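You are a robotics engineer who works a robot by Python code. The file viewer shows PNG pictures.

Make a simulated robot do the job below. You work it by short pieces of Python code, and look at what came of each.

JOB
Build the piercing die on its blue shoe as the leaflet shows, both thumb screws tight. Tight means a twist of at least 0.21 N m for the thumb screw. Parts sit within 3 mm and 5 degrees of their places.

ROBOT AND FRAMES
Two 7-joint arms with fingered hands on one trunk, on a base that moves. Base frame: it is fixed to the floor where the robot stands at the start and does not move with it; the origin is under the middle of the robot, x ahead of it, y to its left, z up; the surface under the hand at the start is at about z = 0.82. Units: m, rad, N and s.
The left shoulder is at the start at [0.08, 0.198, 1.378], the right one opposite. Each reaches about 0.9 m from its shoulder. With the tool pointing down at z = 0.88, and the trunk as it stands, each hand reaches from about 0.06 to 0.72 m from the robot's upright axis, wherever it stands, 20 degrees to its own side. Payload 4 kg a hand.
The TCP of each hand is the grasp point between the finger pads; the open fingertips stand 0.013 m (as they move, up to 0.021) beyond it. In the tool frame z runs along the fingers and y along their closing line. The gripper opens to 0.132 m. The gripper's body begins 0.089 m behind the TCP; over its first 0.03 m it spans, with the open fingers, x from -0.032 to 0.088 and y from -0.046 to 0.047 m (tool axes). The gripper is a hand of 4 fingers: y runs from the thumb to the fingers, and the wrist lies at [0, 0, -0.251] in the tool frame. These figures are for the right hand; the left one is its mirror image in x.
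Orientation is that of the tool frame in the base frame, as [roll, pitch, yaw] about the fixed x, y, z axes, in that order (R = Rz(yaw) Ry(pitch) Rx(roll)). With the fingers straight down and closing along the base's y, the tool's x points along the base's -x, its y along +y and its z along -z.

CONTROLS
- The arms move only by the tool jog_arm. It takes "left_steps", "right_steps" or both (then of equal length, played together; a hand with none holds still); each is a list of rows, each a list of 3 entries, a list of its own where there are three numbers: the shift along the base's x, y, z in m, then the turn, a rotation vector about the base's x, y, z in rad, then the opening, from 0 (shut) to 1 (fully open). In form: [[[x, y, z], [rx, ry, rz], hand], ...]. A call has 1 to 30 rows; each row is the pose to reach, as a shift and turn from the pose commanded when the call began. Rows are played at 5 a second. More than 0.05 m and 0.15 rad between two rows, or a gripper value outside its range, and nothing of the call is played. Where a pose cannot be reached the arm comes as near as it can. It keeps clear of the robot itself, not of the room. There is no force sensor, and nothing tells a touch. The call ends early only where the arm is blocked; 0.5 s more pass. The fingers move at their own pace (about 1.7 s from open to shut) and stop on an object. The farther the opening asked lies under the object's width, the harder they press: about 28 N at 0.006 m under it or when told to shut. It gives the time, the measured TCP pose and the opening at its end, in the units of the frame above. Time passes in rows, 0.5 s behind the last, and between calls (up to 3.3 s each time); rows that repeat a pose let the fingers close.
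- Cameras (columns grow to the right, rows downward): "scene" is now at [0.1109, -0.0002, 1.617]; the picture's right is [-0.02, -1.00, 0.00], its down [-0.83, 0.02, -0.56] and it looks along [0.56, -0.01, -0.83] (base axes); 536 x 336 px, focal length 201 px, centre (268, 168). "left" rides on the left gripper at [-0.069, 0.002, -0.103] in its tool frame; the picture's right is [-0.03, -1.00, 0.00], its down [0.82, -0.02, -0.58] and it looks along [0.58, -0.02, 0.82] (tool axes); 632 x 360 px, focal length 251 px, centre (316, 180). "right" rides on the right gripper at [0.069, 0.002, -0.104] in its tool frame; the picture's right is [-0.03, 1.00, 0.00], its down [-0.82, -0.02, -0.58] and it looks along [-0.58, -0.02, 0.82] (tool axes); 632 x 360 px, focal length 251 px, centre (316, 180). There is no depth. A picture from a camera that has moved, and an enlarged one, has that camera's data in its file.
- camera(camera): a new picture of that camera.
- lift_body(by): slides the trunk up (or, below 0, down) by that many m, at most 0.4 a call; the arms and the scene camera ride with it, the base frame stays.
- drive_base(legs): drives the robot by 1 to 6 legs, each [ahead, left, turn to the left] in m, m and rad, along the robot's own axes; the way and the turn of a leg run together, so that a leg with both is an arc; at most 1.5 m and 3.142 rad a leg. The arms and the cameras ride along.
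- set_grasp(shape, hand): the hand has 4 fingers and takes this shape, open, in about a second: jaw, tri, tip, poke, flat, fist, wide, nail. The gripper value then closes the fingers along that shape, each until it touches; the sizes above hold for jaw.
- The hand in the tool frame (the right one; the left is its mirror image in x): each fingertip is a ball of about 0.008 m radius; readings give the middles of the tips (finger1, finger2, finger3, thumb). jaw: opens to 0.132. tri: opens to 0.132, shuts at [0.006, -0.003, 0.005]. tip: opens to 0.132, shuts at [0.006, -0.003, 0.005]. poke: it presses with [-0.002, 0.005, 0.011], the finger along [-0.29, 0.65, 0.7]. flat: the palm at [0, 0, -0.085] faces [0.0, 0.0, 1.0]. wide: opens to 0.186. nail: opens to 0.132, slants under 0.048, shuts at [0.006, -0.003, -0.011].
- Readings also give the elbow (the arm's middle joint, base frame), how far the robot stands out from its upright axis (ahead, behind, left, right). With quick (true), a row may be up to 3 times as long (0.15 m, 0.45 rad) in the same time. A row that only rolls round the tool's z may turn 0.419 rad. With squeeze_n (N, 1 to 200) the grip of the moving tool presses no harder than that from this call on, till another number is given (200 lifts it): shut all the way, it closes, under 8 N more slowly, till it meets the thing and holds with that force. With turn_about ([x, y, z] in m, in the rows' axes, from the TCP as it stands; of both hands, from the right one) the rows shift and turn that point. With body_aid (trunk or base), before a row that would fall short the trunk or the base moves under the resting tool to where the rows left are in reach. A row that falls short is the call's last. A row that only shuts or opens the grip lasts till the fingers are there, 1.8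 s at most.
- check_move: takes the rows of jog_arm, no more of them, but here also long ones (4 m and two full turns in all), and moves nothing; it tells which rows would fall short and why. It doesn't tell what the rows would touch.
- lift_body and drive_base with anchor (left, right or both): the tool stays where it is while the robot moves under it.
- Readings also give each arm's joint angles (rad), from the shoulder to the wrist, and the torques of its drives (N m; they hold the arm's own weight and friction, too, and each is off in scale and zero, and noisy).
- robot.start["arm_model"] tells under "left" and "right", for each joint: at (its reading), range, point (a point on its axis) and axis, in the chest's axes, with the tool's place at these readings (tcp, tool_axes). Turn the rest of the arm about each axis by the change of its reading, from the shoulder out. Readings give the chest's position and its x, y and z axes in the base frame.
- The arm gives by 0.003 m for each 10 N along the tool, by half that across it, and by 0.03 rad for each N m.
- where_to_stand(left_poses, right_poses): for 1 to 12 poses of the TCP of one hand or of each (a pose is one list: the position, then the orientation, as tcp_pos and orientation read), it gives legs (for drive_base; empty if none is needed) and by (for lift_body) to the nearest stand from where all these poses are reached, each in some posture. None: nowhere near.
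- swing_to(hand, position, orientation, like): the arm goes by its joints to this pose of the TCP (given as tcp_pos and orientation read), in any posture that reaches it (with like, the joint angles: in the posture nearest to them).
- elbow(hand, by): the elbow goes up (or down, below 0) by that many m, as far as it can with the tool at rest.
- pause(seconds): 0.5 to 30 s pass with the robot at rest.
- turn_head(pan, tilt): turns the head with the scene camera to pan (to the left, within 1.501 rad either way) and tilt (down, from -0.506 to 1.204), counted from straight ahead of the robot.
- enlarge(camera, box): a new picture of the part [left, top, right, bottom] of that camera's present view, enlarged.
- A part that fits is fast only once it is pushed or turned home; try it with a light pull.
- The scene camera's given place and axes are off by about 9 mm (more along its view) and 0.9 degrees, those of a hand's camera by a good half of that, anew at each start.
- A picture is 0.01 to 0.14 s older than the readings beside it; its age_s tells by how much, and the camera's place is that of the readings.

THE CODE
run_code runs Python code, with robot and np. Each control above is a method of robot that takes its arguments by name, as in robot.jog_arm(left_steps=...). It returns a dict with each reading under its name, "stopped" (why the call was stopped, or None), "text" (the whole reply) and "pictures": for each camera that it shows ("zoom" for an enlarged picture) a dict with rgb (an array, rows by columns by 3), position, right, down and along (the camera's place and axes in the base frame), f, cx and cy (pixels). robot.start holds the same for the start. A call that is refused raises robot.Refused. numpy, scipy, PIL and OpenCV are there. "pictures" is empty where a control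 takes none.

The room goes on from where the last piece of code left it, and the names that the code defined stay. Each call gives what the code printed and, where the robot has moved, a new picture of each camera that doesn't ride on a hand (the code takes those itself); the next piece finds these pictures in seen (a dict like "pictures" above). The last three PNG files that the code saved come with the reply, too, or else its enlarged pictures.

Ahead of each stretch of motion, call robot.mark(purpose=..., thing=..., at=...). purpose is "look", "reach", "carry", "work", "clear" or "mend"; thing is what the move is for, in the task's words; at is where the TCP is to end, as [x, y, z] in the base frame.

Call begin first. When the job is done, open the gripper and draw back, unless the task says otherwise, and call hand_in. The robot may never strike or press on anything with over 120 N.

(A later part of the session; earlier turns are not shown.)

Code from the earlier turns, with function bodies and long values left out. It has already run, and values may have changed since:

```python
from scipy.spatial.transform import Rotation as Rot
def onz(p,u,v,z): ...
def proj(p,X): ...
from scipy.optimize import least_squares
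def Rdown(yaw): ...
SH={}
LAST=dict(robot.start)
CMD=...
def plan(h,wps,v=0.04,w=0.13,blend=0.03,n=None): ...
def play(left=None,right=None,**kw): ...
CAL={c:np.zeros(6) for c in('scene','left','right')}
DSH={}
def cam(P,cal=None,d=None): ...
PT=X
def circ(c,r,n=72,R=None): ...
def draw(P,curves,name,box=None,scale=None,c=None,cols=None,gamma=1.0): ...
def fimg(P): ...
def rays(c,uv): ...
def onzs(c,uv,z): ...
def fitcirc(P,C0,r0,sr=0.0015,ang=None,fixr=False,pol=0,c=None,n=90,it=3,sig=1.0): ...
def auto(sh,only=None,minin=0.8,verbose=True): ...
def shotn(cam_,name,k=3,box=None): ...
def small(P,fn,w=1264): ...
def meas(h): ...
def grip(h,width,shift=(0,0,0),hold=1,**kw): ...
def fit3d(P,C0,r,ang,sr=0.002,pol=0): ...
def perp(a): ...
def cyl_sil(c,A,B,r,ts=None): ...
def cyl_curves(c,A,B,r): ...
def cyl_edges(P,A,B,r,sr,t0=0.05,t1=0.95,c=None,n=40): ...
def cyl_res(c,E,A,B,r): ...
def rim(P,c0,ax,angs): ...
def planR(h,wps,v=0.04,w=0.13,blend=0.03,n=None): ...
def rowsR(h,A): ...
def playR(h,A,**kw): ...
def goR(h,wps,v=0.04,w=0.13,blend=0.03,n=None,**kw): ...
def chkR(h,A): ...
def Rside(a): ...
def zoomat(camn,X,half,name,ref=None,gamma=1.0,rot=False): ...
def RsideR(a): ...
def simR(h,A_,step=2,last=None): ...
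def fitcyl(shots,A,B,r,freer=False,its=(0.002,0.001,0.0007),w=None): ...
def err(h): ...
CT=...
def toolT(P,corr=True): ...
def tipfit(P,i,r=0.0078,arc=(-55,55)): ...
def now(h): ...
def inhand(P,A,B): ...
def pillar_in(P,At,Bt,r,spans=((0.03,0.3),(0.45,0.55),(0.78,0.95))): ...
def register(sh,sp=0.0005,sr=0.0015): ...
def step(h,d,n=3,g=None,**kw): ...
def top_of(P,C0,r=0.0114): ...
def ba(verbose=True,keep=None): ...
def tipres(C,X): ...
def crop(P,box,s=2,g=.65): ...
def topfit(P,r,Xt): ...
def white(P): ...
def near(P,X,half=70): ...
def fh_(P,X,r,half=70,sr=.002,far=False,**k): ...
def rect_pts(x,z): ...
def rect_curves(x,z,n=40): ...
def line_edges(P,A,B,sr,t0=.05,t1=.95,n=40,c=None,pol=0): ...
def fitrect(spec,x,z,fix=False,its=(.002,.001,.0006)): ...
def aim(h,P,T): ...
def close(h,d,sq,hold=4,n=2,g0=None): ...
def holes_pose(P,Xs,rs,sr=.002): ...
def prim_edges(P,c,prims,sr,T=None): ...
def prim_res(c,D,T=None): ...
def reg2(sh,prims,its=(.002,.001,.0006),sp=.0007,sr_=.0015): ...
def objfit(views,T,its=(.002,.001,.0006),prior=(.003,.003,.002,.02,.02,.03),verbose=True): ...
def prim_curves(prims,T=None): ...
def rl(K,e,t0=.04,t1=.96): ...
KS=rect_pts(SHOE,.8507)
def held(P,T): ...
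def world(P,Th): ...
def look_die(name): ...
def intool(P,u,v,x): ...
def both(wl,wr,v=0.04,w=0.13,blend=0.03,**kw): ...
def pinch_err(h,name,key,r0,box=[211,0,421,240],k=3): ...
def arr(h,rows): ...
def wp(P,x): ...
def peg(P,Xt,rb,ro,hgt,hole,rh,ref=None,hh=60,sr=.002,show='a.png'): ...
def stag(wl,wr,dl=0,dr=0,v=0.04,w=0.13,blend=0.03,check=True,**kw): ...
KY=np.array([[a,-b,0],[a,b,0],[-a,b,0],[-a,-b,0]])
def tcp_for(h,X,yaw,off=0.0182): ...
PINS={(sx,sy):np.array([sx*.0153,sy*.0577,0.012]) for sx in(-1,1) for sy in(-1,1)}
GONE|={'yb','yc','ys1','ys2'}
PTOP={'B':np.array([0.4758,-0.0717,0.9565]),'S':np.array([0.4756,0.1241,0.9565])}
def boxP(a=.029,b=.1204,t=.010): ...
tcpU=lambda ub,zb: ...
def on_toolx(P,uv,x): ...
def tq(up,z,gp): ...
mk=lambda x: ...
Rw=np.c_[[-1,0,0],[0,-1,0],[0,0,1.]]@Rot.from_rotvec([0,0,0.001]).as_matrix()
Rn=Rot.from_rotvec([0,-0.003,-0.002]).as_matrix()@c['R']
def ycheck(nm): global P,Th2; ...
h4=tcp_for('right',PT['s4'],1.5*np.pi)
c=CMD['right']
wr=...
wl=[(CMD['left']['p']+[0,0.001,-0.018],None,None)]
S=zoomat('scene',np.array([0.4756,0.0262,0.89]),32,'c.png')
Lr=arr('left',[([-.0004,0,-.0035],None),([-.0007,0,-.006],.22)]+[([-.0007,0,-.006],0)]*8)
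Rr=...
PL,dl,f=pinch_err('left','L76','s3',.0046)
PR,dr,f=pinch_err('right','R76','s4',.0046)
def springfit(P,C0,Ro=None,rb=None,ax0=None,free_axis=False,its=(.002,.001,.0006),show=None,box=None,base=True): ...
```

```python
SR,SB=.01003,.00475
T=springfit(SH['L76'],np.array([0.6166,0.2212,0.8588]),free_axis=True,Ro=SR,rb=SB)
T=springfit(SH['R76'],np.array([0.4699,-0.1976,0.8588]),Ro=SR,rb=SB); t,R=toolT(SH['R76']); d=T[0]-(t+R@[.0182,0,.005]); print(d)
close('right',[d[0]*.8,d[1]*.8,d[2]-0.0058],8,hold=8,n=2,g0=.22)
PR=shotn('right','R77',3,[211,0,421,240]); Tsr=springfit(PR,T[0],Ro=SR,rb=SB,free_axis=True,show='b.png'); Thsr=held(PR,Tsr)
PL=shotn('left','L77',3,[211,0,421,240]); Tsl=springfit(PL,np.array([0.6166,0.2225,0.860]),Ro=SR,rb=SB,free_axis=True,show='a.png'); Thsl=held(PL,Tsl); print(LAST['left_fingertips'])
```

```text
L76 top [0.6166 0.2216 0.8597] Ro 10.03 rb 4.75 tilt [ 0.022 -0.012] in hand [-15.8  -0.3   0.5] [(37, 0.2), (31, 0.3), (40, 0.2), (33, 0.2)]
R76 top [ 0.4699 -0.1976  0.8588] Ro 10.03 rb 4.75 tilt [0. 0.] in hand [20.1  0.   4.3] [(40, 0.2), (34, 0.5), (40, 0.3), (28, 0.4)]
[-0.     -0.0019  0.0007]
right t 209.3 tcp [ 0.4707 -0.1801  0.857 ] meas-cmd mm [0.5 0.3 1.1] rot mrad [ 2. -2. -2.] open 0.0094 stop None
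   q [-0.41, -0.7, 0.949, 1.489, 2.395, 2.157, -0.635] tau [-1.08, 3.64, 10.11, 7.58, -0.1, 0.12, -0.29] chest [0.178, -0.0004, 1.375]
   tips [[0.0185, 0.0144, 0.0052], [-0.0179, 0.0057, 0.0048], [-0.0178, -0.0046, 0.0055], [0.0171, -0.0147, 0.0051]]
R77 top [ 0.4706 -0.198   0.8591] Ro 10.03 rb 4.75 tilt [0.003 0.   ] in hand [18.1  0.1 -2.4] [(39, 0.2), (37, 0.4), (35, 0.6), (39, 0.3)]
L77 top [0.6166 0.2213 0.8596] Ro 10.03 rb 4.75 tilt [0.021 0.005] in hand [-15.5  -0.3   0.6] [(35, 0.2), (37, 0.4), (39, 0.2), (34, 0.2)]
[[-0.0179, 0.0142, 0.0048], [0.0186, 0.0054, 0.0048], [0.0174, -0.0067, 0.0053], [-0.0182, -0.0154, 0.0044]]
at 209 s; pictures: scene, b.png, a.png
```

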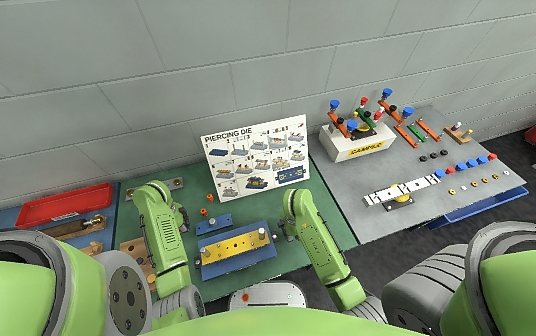

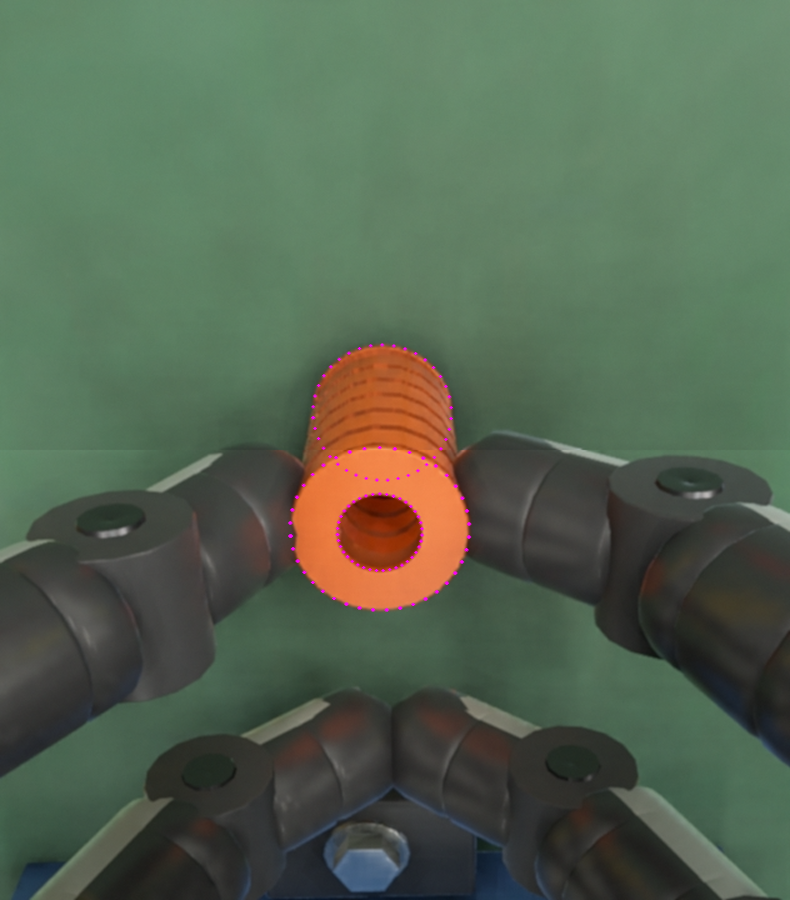

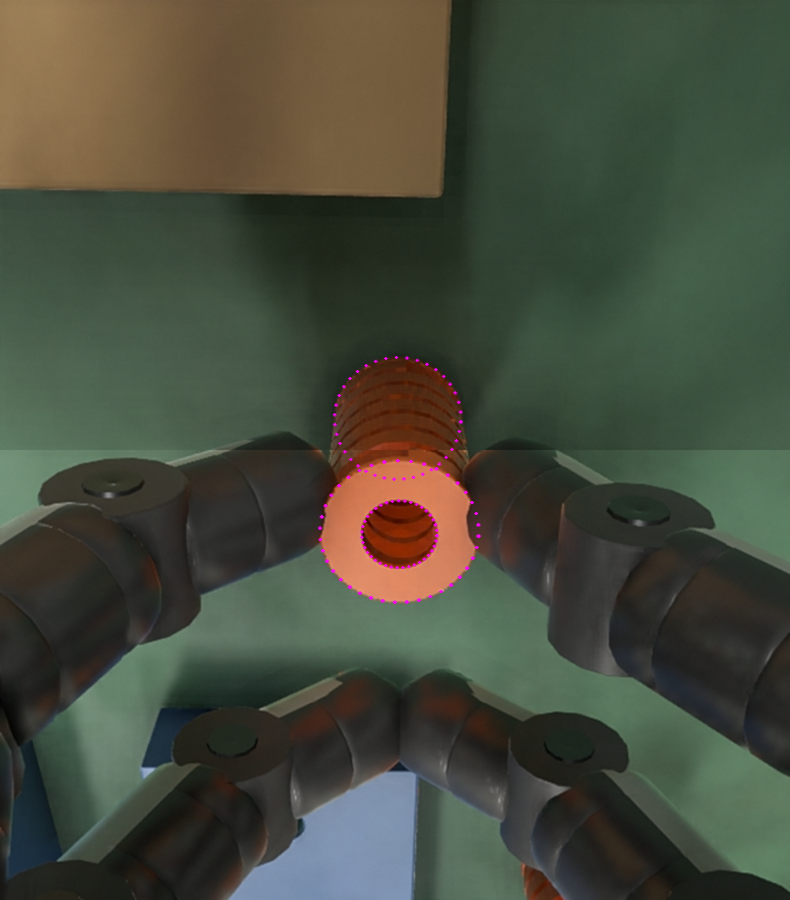

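```python
S=SH['S75']; DSH['S75']=DSH['S62'].copy()
reg2('S75',[rl(KS,0,.05,.8),rl(KS,1,.3,.7),rl(KS,3,.05,.95),rl(KS,2,.05,.2),('c',PT['tl'],.0036),('c',PT['tr'],.0036)],(.002,.0015,.001),sp=.002,sr_=.002)
YP2=[('l',KY[2],KY[3],.15,.8),('l',KY[1],KY[2],.05,.95),('l',KY[3],KY[0],.4,.9),('c',[0,0,0],.0066),('c',[0,.029,0],.0036),('c',[0,-.029,0],.0036)]+[('c',p,.0028) for p in PINS.values()]
TY=objfit([(S,YP2)],(np.array([.4752,.0267,.887]),Rw),its=(.0015,.001),prior=(.002,.002,.0001,.0002,.0002,.01))
TY=(np.array([(TY[0][0]+.4752)/2,(TY[0][1]+.0267)/2,.887]),TY[1]); print(TY)
PINW={(sx,sy):TY[0]+TY[1]@PINS[(-sx,-sy)] for sx in(-1,1) for sy in(-1,1)}; print(PINW)
GONE|={'s3','s4'}
def over(h,Th,pin,yaw,zb):
    R=Rdown(yaw); B=R@(Th[0]+Th[1]@[0,0,-.038]); return np.array([pin[0],pin[1],zb])-B
tl_=over('left',Thsl,PINW[(-1,1)],-np.pi/2,0.906); print(tl_)
robot.mark(purpose='carry',thing='spring',at=[float(x) for x in tl_])
cl=CMD['left']['p']; cr=CMD['right']['p']
wl=[(cl+[0,0,.05],None,None),([0.60,0.09,0.962],None,None),([tl_[0]+.01,tl_[1],0.962],None,None),(tl_,None,None)]
wr=[(cr+[0,0,.04],None,None),([0.435,-0.18,0.955],None,None)]
stag(wl,wr,0,2,v=0.03,blend=0.04)
PL=shotn('left','L78'); Tsl=springfit(PL,world(PL,Thsl)[0],Ro=SR,rb=SB,free_axis=True)
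draw(PL,prim_curves(YP2,TY)+[circ(Tsl[0],SR,30),circ(Tsl[0]+Tsl[1]@[0,0,-.038],SR,30)],'a.png');
```

```text
reg2 S75 [-0.   0.  -0.7 -0.3  0.2 -0.5] 0 [(30, 0.1), (30, 0.0), (29, 0.0), (8, 0.1), (38, -0.3), (36, -0.3)]
obj [0.475  0.0265 0.8869] rot mrad [    0.1     0.  -3141.2] [(24, -0.3), (30, 0.7), (30, 0.4), (33, 0.1), (35, 0.1), (33, 0.2), (33, -0.2), (31, 0.1), (31, -0.1), (36, 0.1)]
(array([0.4751, 0.0266, 0.887 ]), array([[-1.    ,  0.0004, -0.    ],
       [-0.0004, -1.    , -0.    ],
       [-0.    , -0.    ,  1.    ]]))
{(-1, -1): array([ 0.4598, -0.0311,  0.899 ]), (-1, 1): array([0.4598, 0.0843, 0.899 ]), (1, -1): array([ 0.4904, -0.0311,  0.899 ]), (1, 1): array([0.4904, 0.0843, 0.899 ])}
[0.4596 0.068  0.9446]
12 ['every row is in reach']
left t 212.8 tcp [0.4587 0.0678 0.9443] meas-cmd mm [-0.9 -0.2 -0.3] rot mrad [ 0.  1. -6.] open 0.0 stop None
   q [-0.284, -0.894, 0.777, 2.126, 2.007, 2.684, -0.56] tau [0.37, -0.92, 6.29, 5.78, 0.07, -0.11, 0.05] chest [0.1768, -0.0002, 1.3753]
right t 212.8 tcp [ 0.4347 -0.1801  0.9573] meas-cmd mm [-0.3 -0.1  2.3] rot mrad [ 3. -2. -2.] open 0.0094 stop None
   q [-0.428, -0.988, 1.279, 1.644, 2.152, 2.51, -0.859] tau [-0.96, 1.68, 9.88, 7.97, -0.04, 0.11, -0.34] chest [0.1768, -0.0002, 1.3753]
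L78 top [0.4586 0.0883 0.9551] Ro 10.03 rb 4.75 tilt [-0.064 -0.018] in hand [-21.3   1.3 -11.2] [(17, 2.1), (11, 1.6), (11, 1.4)]
at 213 s; pictures: scene, a.png
```

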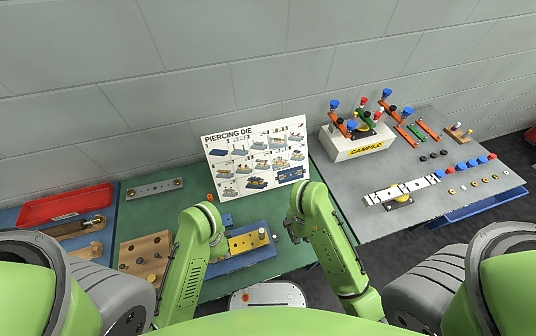

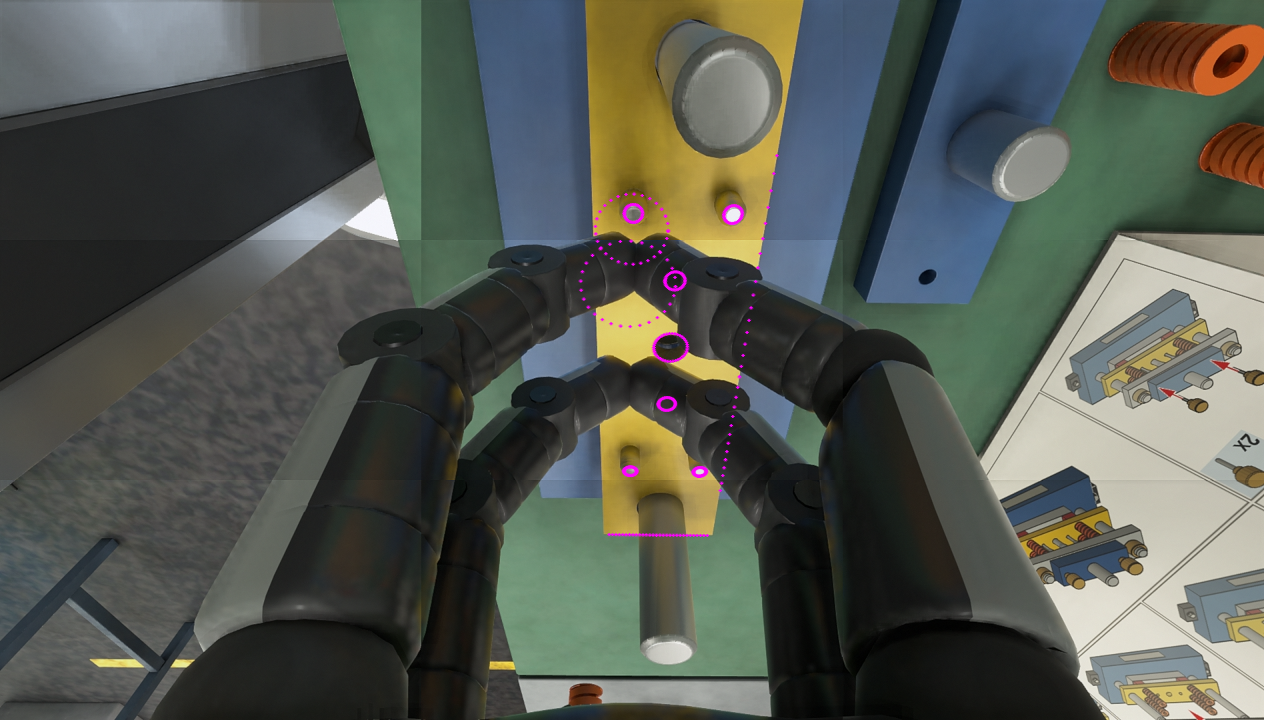

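```python
S=zoomat('scene',np.array([0.58,0.2,0.83]),56,'a.png'); S['name']='S78'; SH['S78']=S
draw(S,[circ(PT['s3'],SR,30),circ(PT['s3']-[0,0,.038],SR,30)],'a.png')
PR=shotn('right','R78'); Tsr=springfit(PR,world(PR,Thsr)[0],Ro=SR,rb=SB,free_axis=True); small(PR,'b.png')
r=robot.camera(camera='scene'); small(dict(r['pictures']['scene']),'c.png')
```

```text
R78 top [ 0.4338 -0.1988  0.9581] Ro 10.03 rb 4.75 tilt [0.002 0.   ] in hand [18.2  0.  -2.5] [(40, 0.3), (37, 0.6), (35, 0.6), (37, 0.1)]
at 213 s; pictures: a.png, b.png, c.png
```

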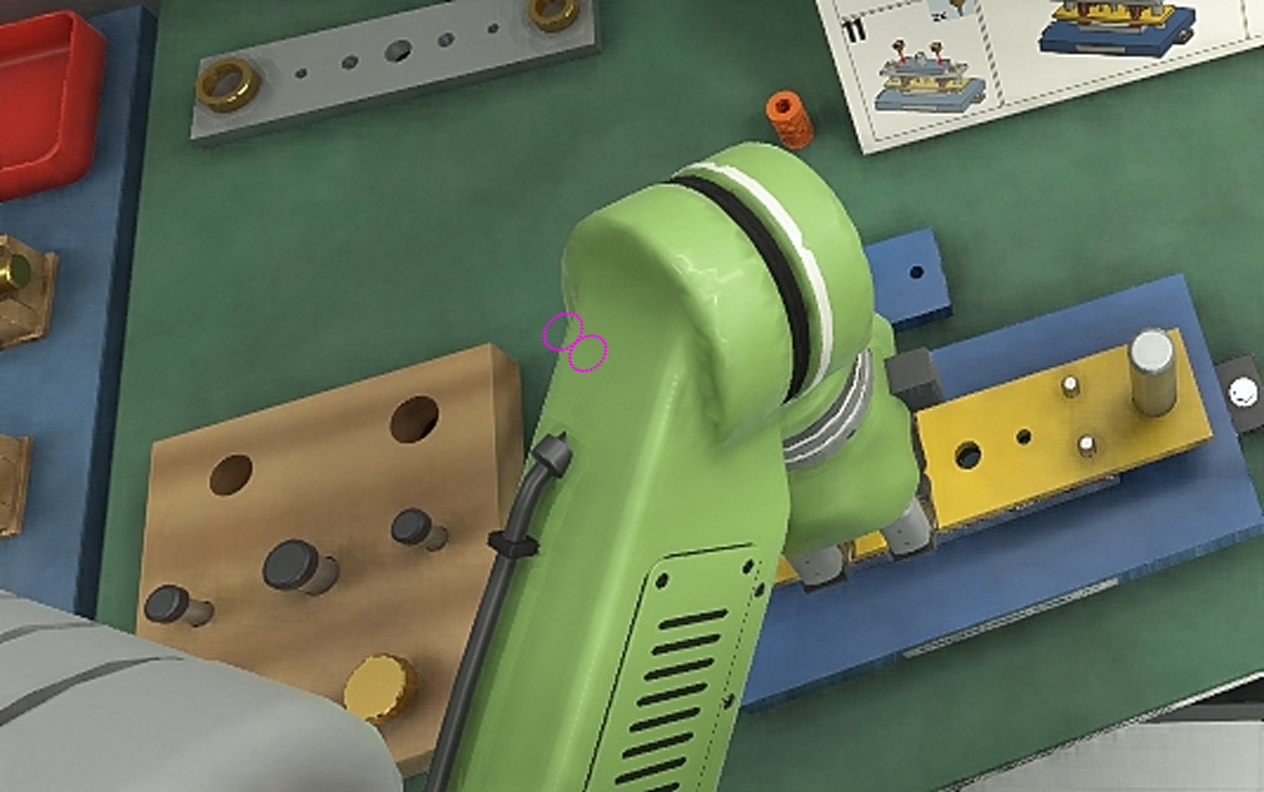

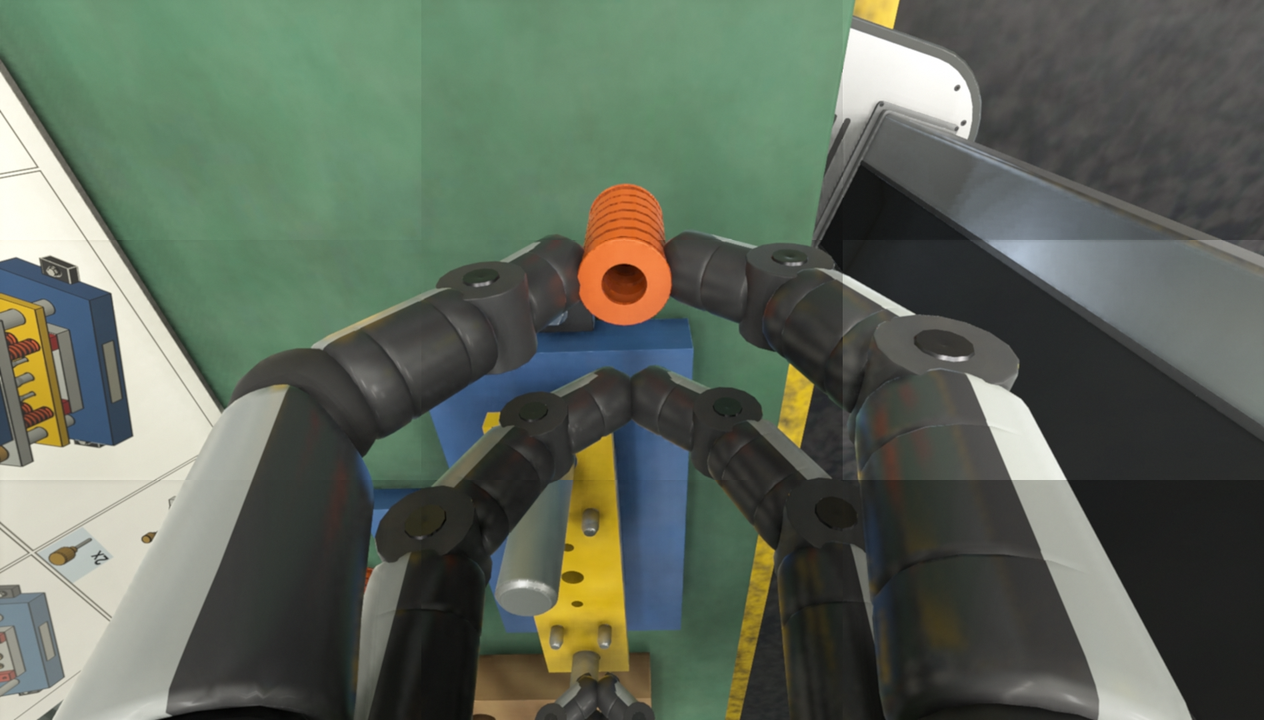

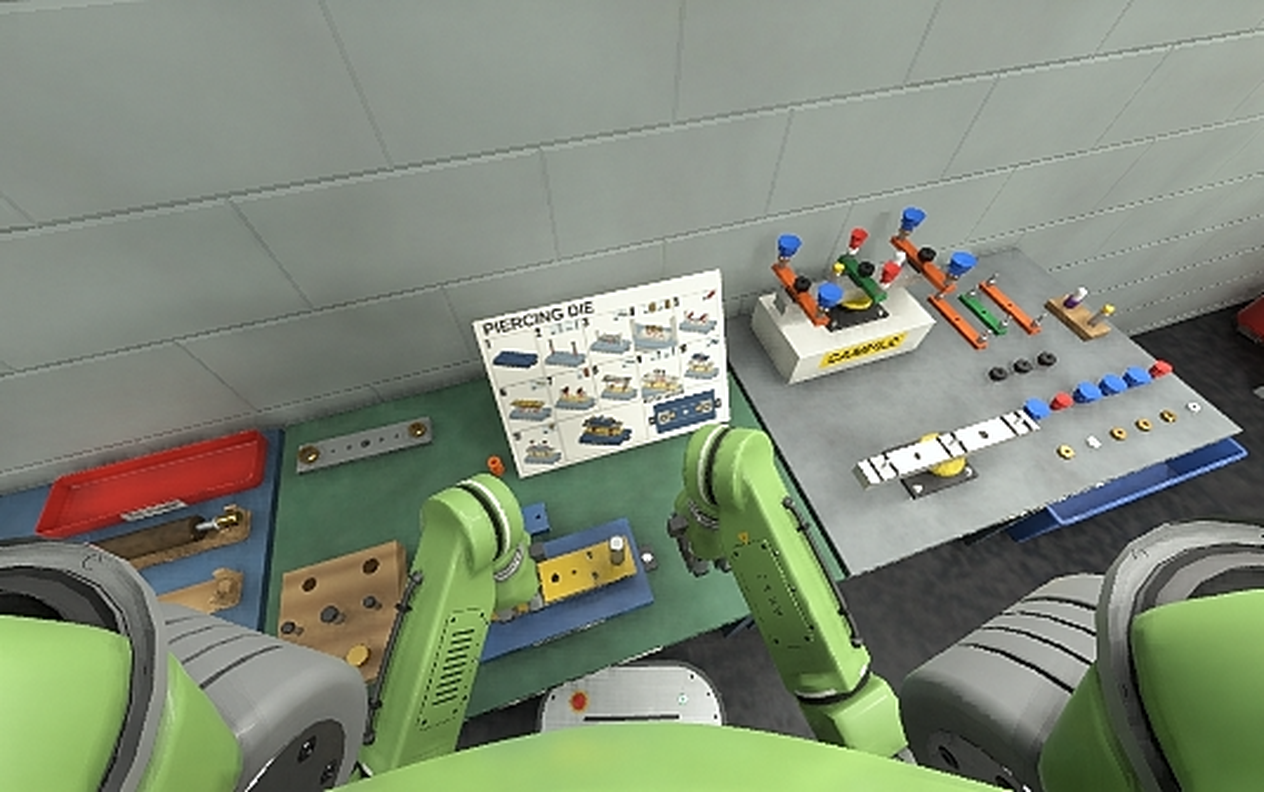

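```python
Thsr=held(PR,Tsr)
tr_=over('right',Thsr,PINW[(-1,-1)],1.5*np.pi,0.906); print(tr_)
robot.mark(purpose='carry',thing='spring (right hand); the left hand goes back for the dropped spring',at=[float(x) for x in tr_])
cl=CMD['left']['p']; cr=CMD['right']['p']
wl=[(cl+[0.03,0,.025],None,None),([0.58,0.09,0.975],None,.3),([0.61,0.20,0.95],None,.3)]
wr=[([0.436,-0.12,0.978],None,None),([0.44,-0.035,0.972],None,None),([tr_[0]-.002,tr_[1],0.957],None,None),(tr_,None,None)]
stag(wl,wr,0,3,v=0.028,blend=0.03)
PR=shotn('right','R79'); Tsr=springfit(PR,world(PR,Thsr)[0],Ro=SR,rb=SB,free_axis=True)
draw(PR,prim_curves(YP2,TY)+[circ(Tsr[0],SR,30),circ(Tsr[0]+Tsr[1]@[0,0,-.038],SR,30)],'a.png');
PL=shotn('left','L79'); small(PL,'b.png')
```

```text
[ 0.4599 -0.0129  0.9415]
12 ["left hand would fall short: row 7, 8, 9, 10, 11, 12 (row 7: the arm would meet the robot's body; short by 0.012 m and 0.0 rad; another posture of the arm reaches the last pose; with body_aid the robot looks for a place from which the rows are in reach)"]
R79 top [ 0.4338 -0.1988  0.9581] Ro 10.03 rb 4.75 tilt [0.002 0.001] in hand [18.2  0.  -2.5] [(39, 0.3), (34, 0.6), (37, 0.5), (39, 0.2)]
at 213 s; pictures: scene, a.png, b.png
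```

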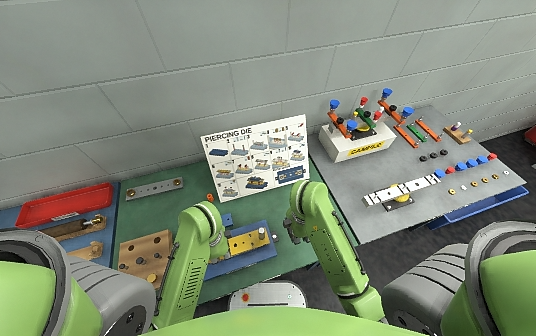

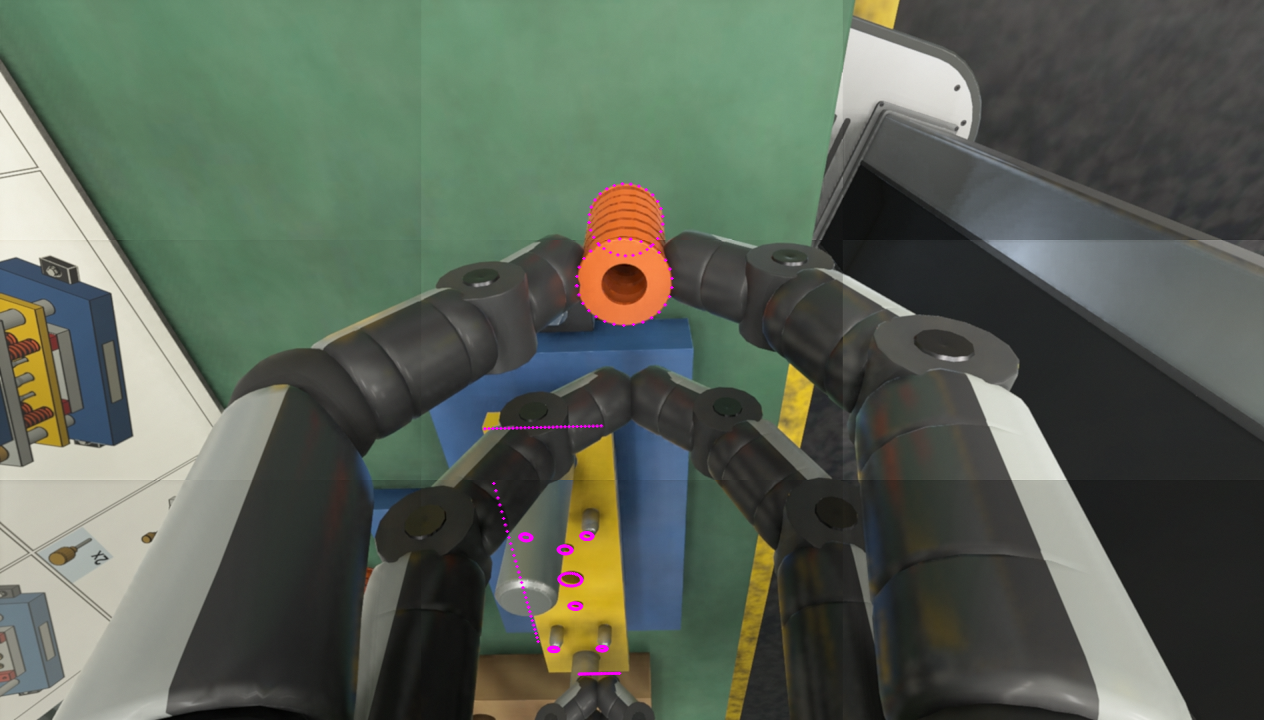

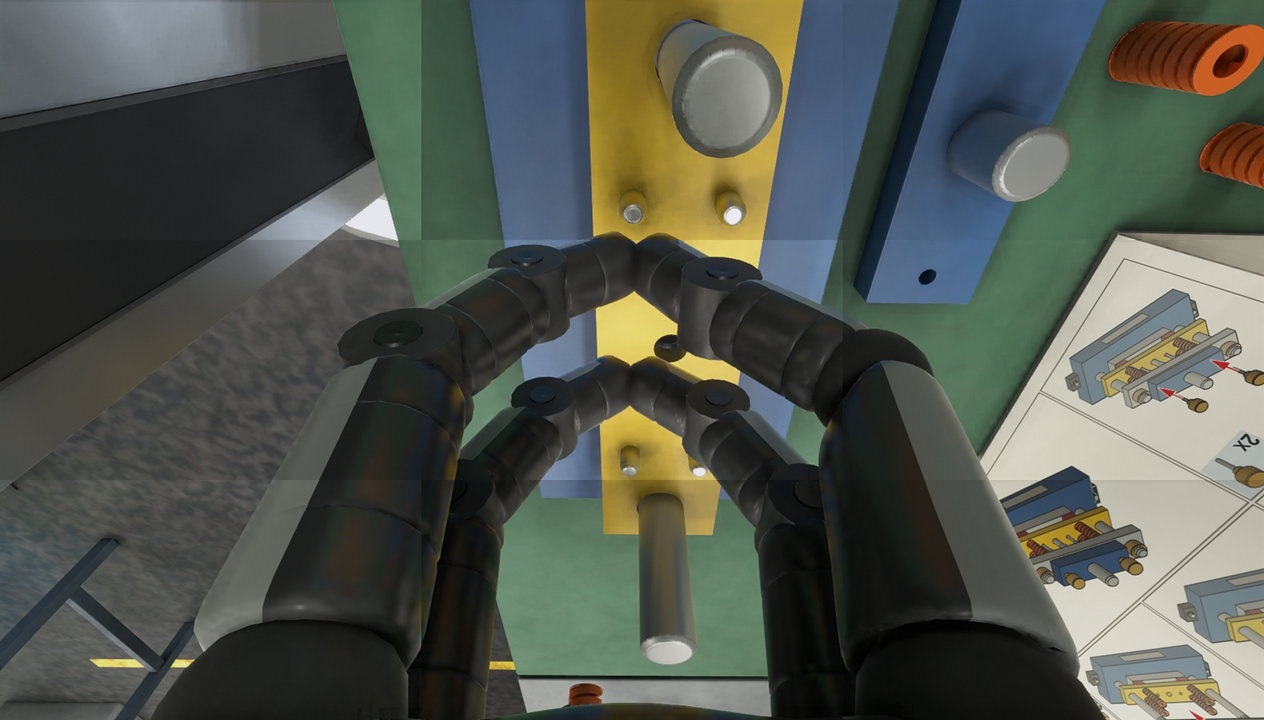

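```python
for wl in ([(cl+[0.04,0,.004],None,None),([0.62,0.08,0.945],None,.3),([0.63,0.19,0.935],None,.3)],[(cl+[0.04,0,.004],None,None),([0.64,0.07,0.94],None,.3),([0.66,0.17,0.925],None,.3)]):
    r=stag(wl,wr,0,3,v=0.028,blend=0.03)
    if r is not None: break
if r is not None:
    PR=shotn('right','R79'); Tsr=springfit(PR,world(PR,Thsr)[0],Ro=SR,rb=SB,free_axis=True)
    draw(PR,prim_curves(YP2,TY)+[circ(Tsr[0],SR,30),circ(Tsr[0]+Tsr[1]@[0,0,-.038],SR,30)],'a.png');
    PL=shotn('left','L79'); small(PL,'b.png')
```

```text
12 ['every row is in reach']
left t 216.4 tcp [0.6298 0.1893 0.9343] meas-cmd mm [-0.2 -0.7 -0.7] rot mrad [ 0.  1. -6.] open 0.0381 stop None
   q [0.377, -0.541, 1.025, 1.482, 2.1, 2.574, -1.129] tau [0.73, 4.7, 9.86, 5.42, -0.08, 0.02, 0.0] chest [0.1779, -0.0002, 1.3796]
right t 216.4 tcp [ 0.4588 -0.0128  0.9428] meas-cmd mm [-1.1  0.1  1.3] rot mrad [ 2. -2. -2.] open 0.0094 stop None
   q [-0.944, -0.52, 1.063, 1.429, 2.086, 2.59, -0.407] tau [-1.03, 6.08, 11.41, 6.95, -0.07, 0.09, -0.33] chest [0.1779, -0.0002, 1.3796]
R79 top [ 0.4598 -0.0309  0.9449] Ro 10.03 rb 4.75 tilt [ 0.015 -0.006] in hand [17.8 -0.  -1.5] [(38, 0.7), (36, 0.3), (33, 1.0), (30, 0.7)]
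at 216 s; pictures: scene, a.png, b.png
```

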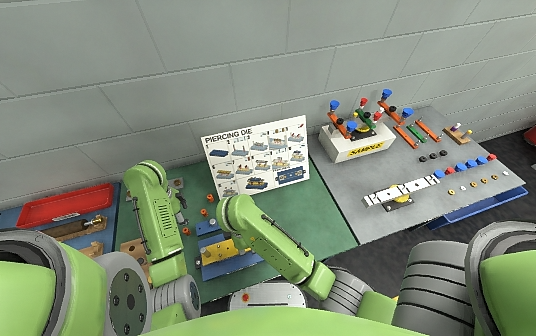

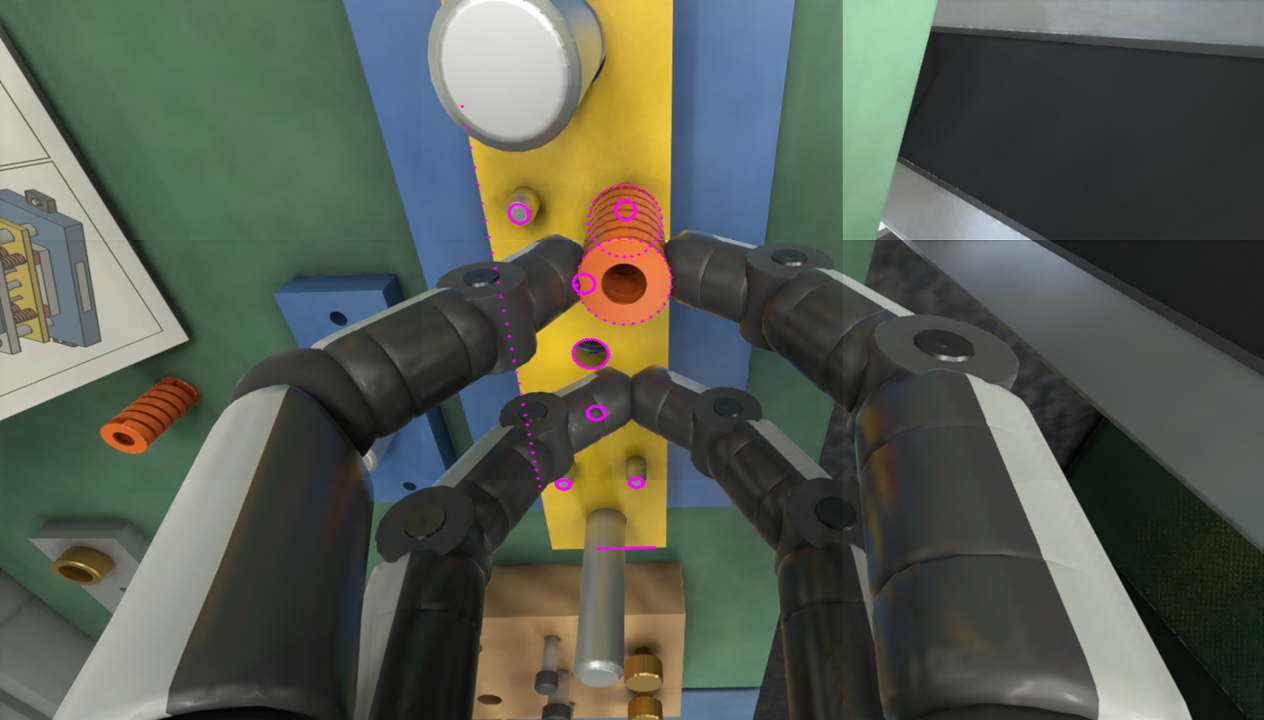

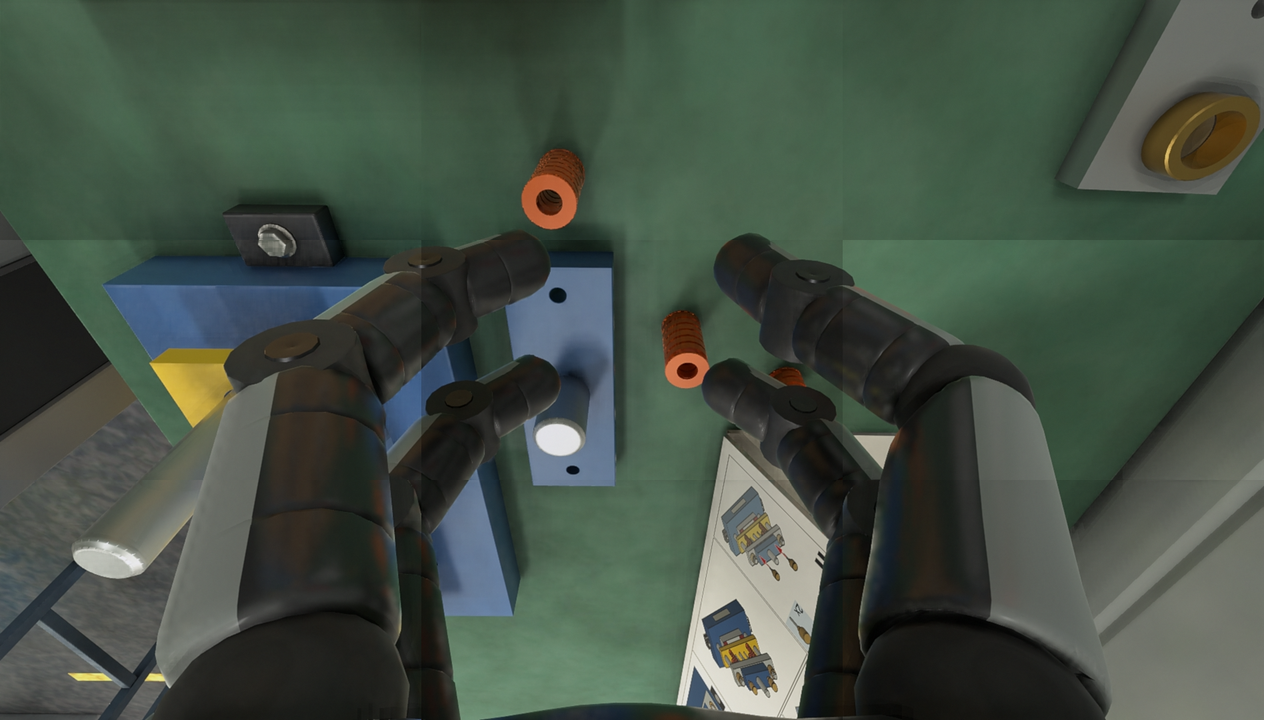

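```python
def ballcurves(P,tips,r=.0078):
    t,R=toolT(P); c=cam(P); out=[]
    for q in tips:
        X=t+R@np.array(q); v=X-c['position']; L=np.linalg.norm(v); v/=L; a=np.cross(v,[1,0,0]); a/=np.linalg.norm(a); b=np.cross(v,a)
        th=np.linspace(0,2*np.pi,40); out.append(X-v*r*r/L+r*np.sqrt(1-(r/L)**2)*(np.outer(np.cos(th),a)+np.outer(np.sin(th),b)))
    return out
print(SH['L79']['tips'],SH['R76']['tips'],CAL,CT)
draw(SH['L79'],ballcurves(SH['L79'],SH['L79']['tips']),'a.png',box=[620,280,1300,700],gamma=.6)
draw(SH['R75'],ballcurves(SH['R75'],SH['R75']['tips']),'b.png',box=[620,280,1300,700],gamma=.6);
```

```text
[[-0.0183  0.0278  0.005 ]
 [ 0.0171  0.0284  0.0055]
 [ 0.0178 -0.0277  0.0057]
 [-0.0181 -0.0269  0.0065]] [[ 0.0184  0.0249  0.0051]
 [-0.0178  0.0259  0.0044]
 [-0.0181 -0.0259  0.005 ]
 [ 0.0177 -0.0259  0.0046]] {'scene': array([-0.0041,  0.0037, -0.0199,  0.011 ,  0.0012, -0.0035]), 'left': array([ 0.001 ,  0.0011, -0.0027, -0.0031, -0.007 ,  0.0052]), 'right': array([ 0.0009, -0.0002,  0.0071,  0.0052, -0.0004,  0.0053])} {'left': (array([-0.0696,  0.0019, -0.104 ]), array([[-0.0246,  0.8162,  0.5772],
       [-0.9997, -0.0199, -0.0145],
       [-0.0003, -0.5774,  0.8165]])), 'right': (array([ 0.0696,  0.0019, -0.104 ]), array([[-0.0246, -0.8162, -0.5772],
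       [ 0.9997, -0.0199, -0.0145],
       [ 0.0003, -0.5774,  0.8165]]))}
at 216 s; pictures: a.png, b.png
```

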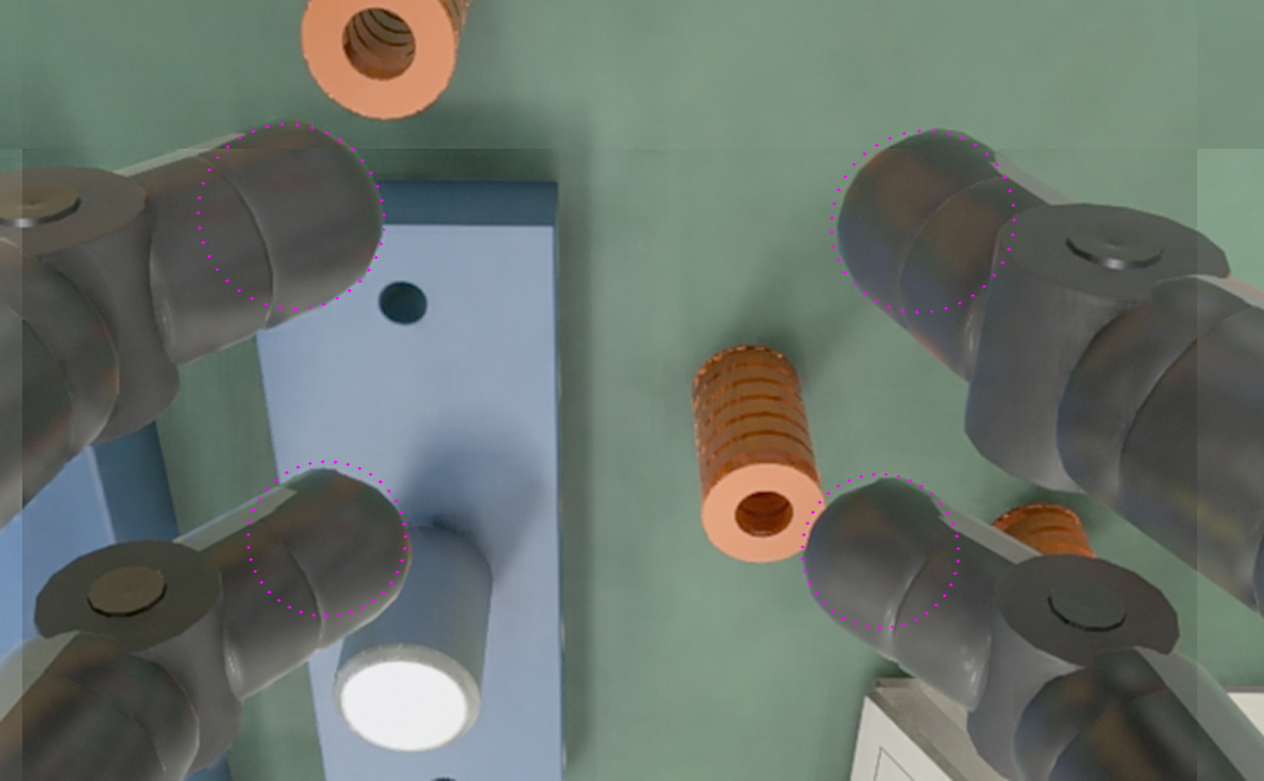

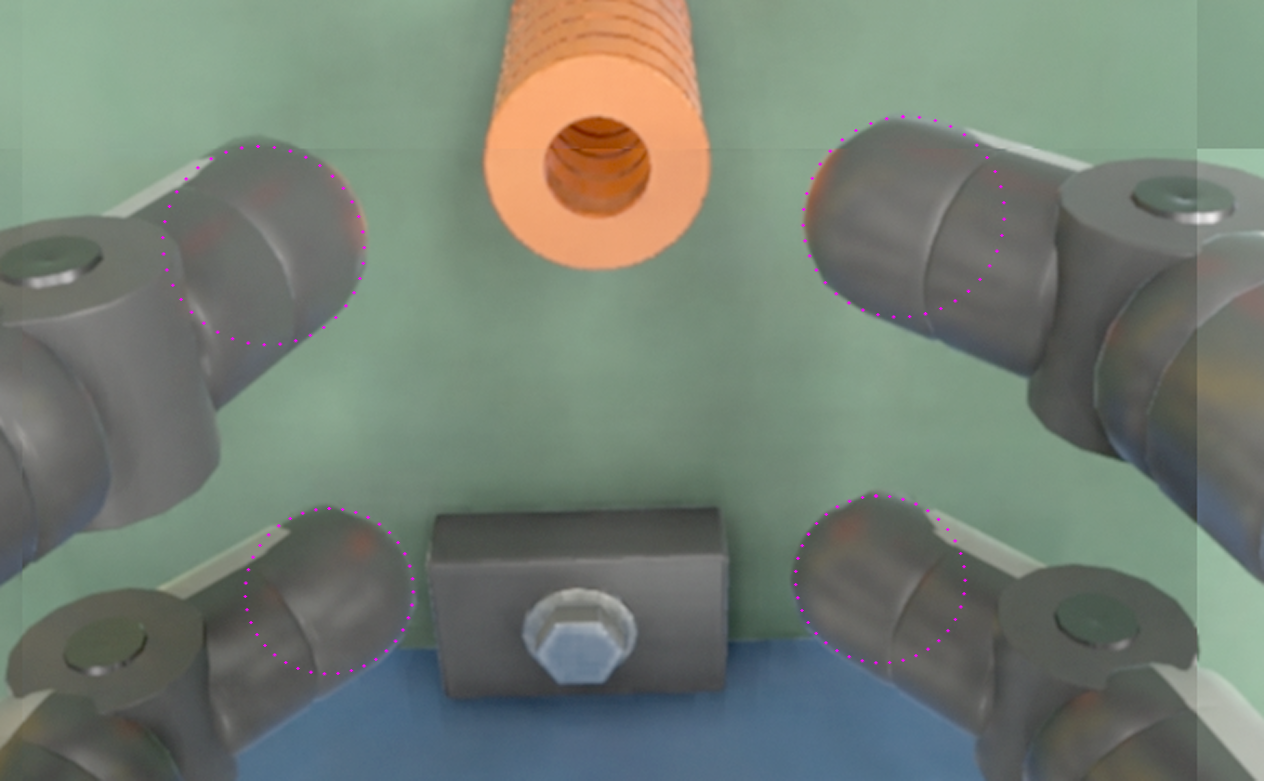

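```python
def W(pr,T): 
    f=lambda X:T[0]+T[1]@np.asarray(X,float)
    return [('l',f(p[1]),f(p[2]),p[3],p[4]) if p[0]=='l' else ('c',f(p[1]))+tuple(p[2:]) for p in pr]
KYW=np.array([TY[0]+TY[1]@k for k in KY])   # edges: 0 = -x side, 1 = -y end, 2 = +x side, 3 = +y end
print(KYW)
def visible(P,X,pad=0.003):
    """rough test: is X hidden by a finger"""
    t,R=toolT(P); o=cam(P)['position']; a=R.T@(o-t); b=R.T@(X-t); seg=a+np.outer(np.linspace(0,1,80),b-a)
    for q in P['tips']:
        s=np.sign(q[1]); K=np.array([q,[q[0],q[1]+s*.011,-.0175],[q[0],q[1]+s*.021,-.046],[q[0],s*.04,-.09]])
        pts=np.vstack([K[i]+np.outer(np.linspace(0,1,12),K[i+1]-K[i]) for i in range(3)]); rr=np.r_[np.linspace(.008,.012,12),np.full(24,.012)]
        if (np.linalg.norm(seg[:,None]-pts[None],axis=2)<rr+pad).any(): return False
    return True
def vis_prims(P,lines,circs,occ=()):
    c=cam(P); H,Wd=P['rgb'].shape[:2]; o=c['position']
    def ok(X,pad=.002):
        if (X-o)@c['along']<.03: return False
        uv=proj(c,X)
        if not(12<uv[0]<Wd-12 and 12<uv[1]<H*(0.97)): return False
        if 'tips' in P and not visible(P,X,pad): return False
        seg=o+np.outer(np.linspace(0,.995,150),X-o)
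        for C,r,z0,z1 in occ:
            if ((np.linalg.norm(seg[:,:2]-C[:2],axis=1)<r+pad)&(seg[:,2]<z1+pad)&(seg[:,2]>z0)).any(): return False
        return True
    out=[]
    for A,B in lines:
        ts=np.linspace(.02,.98,49); v=np.array([ok(A+(B-A)*t) for t in ts]); i=0
        while i<len(ts):
            if v[i]:
                j=i
                while j+1<len(ts) and v[j+1]: j+=1
                if (ts[j]-ts[i])*np.linalg.norm(B-A)>0.012: out.append(('l',A,B,ts[i],ts[j]))
                i=j+1
            else: i+=1
    for C,r in circs:
        if all(ok(C+r*np.array([np.cos(a),np.sin(a),0]),.001) for a in np.linspace(0,6.28,7)[:-1]): out.append(('c',C,r))
    return out
PILL=[(PTOP['B'],.0114,.85,.9565),(PTOP['S'],.0095,.85,.9565)]
PLACED={}
def yreg(name,extra=(),show='a.png',box=None,more=[]):
    P=SH[name]; occ=PILL+list(extra)+[(PINW[k],SR,.887,.925) for k in PLACED]
    circs=[(TY[0],.0066)]+[(TY[0]+[0,s*.029,0],.0036) for s in(-1,1)]+[(PINW[k],.0028) for k in PINW if k not in PLACED]
    lines=[(KYW[i],KYW[(i+1)%4]) for i in range(4)]
    pr=vis_prims(P,lines,circs,occ); o=cam(P)['position']
    reg2(name,pr,(.003,.0012,.0007),sp=.0015,sr_=.003)
    if show: draw(P,prim_curves(pr)+more,show,box=box)
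    return pr
Tw=world(PR,Thsr); pr=yreg('R79',[(Tw[0],SR,Tw[0][2]-.038,Tw[0][2])])
Tw=world(PR,Thsr); B=Tw[0]+Tw[1]@[0,0,-.038]; print('bottom-pin',np.round((B-PINW[(-1,-1)])*1e3,1),'axis',Tw[1][:,2])
```

```text
[[ 0.446   0.147   0.887 ]
 [ 0.4462 -0.0938  0.887 ]
 [ 0.5042 -0.0938  0.887 ]
 [ 0.504   0.147   0.887 ]]
reg2 R79 [-0.1  0.6  0.3  1.4  1.  -0.1] 0 [(30, -0.0), (27, -0.1), (30, 0.0), (29, -0.1), (23, -0.1), (23, 0.1), (19, -0.7)]
bottom-pin [-0.2  0.5  8.9] axis [ 0.0017 -0.0011  1.    ]
at 216 s; pictures: a.png
```

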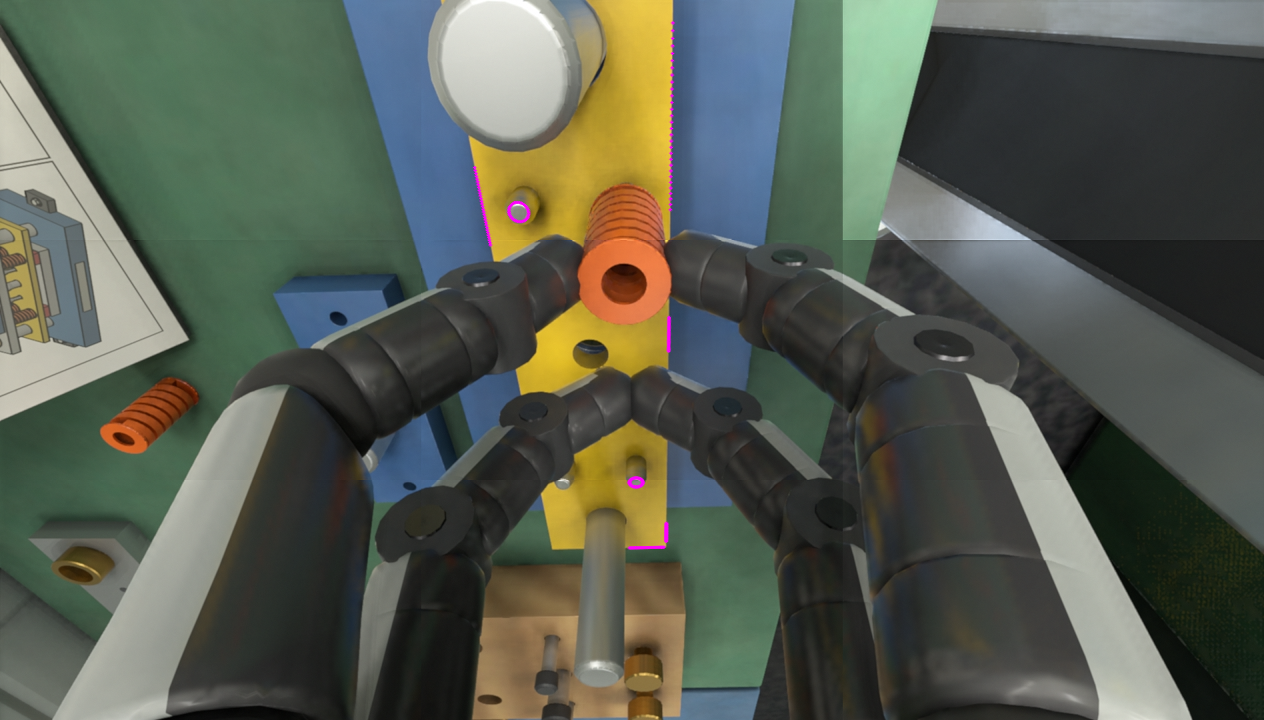

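```python
PL=SH['L79']; X=onz(cam(PL),550*1.5,200*1.5,0.8588); print(X)
T3=springfit(PL,X,Ro=SR,rb=SB); PT['s3']=np.r_[T3[0][:2],0.8588]
h3=tcp_for('left',PT['s3'],-np.pi/2); h3[2]=0.872; print(h3)
robot.mark(purpose='carry',thing='spring',at=[0.4599,-0.0129,0.922])
Rr=arr('right',[([0.0001,-0.0003,-z],None) for z in(.003,.0065,.0095,.0125,.016,.019,.0202)])
Lr=plan('left',[([h3[0],h3[1],0.905],None,.27),(h3,None,.27)],v=0.02,n=7)
play(left=Lr,right=Rr)
PR=shotn('right','R80'); Tw=world(PR,Thsr); pr=yreg('R80',[(Tw[0],SR,Tw[0][2]-.038,Tw[0][2])],show=None)
Tsr=springfit(PR,world(PR,Thsr)[0],Ro=SR,rb=SB,free_axis=True,show='a.png',box=[700,150,1200,560]); B=Tsr[0]+Tsr[1]@[0,0,-.038]; print('bottom-pin',np.round((B-PINW[(-1,-1)])*1e3,1))
PL=shotn('left','L80',3,[211,0,421,240]); T3=springfit(PL,PT['s3'],Ro=SR,rb=SB,show='b.png')
```

```text
[0.5996 0.2007 0.8588]
L79 top [0.5994 0.1999 0.8593] Ro 10.03 rb 4.75 tilt [ 0. -0.] in hand [-10.   30.7  76.1] [(40, 0.2), (39, 0.2), (39, 0.2), (31, 0.2)]
[0.5994 0.1817 0.872 ]
left t 218.1 tcp [0.5984 0.1818 0.8713] meas-cmd mm [-1.   0.1 -0.7] rot mrad [ 0.  2. -6.] open 0.0352 stop None
   q [0.351, -0.55, 0.768, 1.613, 2.292, 2.314, -0.913] tau [0.67, 3.37, 8.74, 6.21, 0.1, -0.11, 0.06] chest [0.178, 0.0, 1.3795]
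right t 218.1 tcp [ 0.4587 -0.0137  0.9228] meas-cmd mm [-1.3 -0.5  1.5] rot mrad [ 2. -2. -2.] open 0.0094 stop None
   q [-0.944, -0.49, 0.97, 1.459, 2.149, 2.512, -0.344] tau [-1.02, 6.39, 11.04, 7.17, 0.01, 0.12, -0.28] chest [0.178, 0.0, 1.3795]
reg2 R80 [-0.3 -1.3 -0.7 -5.1  0.5 -0.6] 0 [(29, 0.0), (28, 0.0), (30, 0.0), (25, -0.1)]
R80 top [ 0.459  -0.0315  0.924 ] Ro 10.03 rb 4.75 tilt [ 0.032 -0.027] in hand [17.7 -0.  -1.2] [(35, 0.5), (33, 0.4), (29, 1.0), (26, 1.2)]
bottom-pin [  0.2   0.8 -12.9]
L80 top [0.6002 0.1999 0.8587] Ro 10.03 rb 4.75 tilt [0. 0.] in hand [-19.5  -0.4  12.8] [(39, 0.2), (32, 0.3), (39, 0.2), (35, 0.3)]
at 218 s; pictures: scene, a.png, b.png
```

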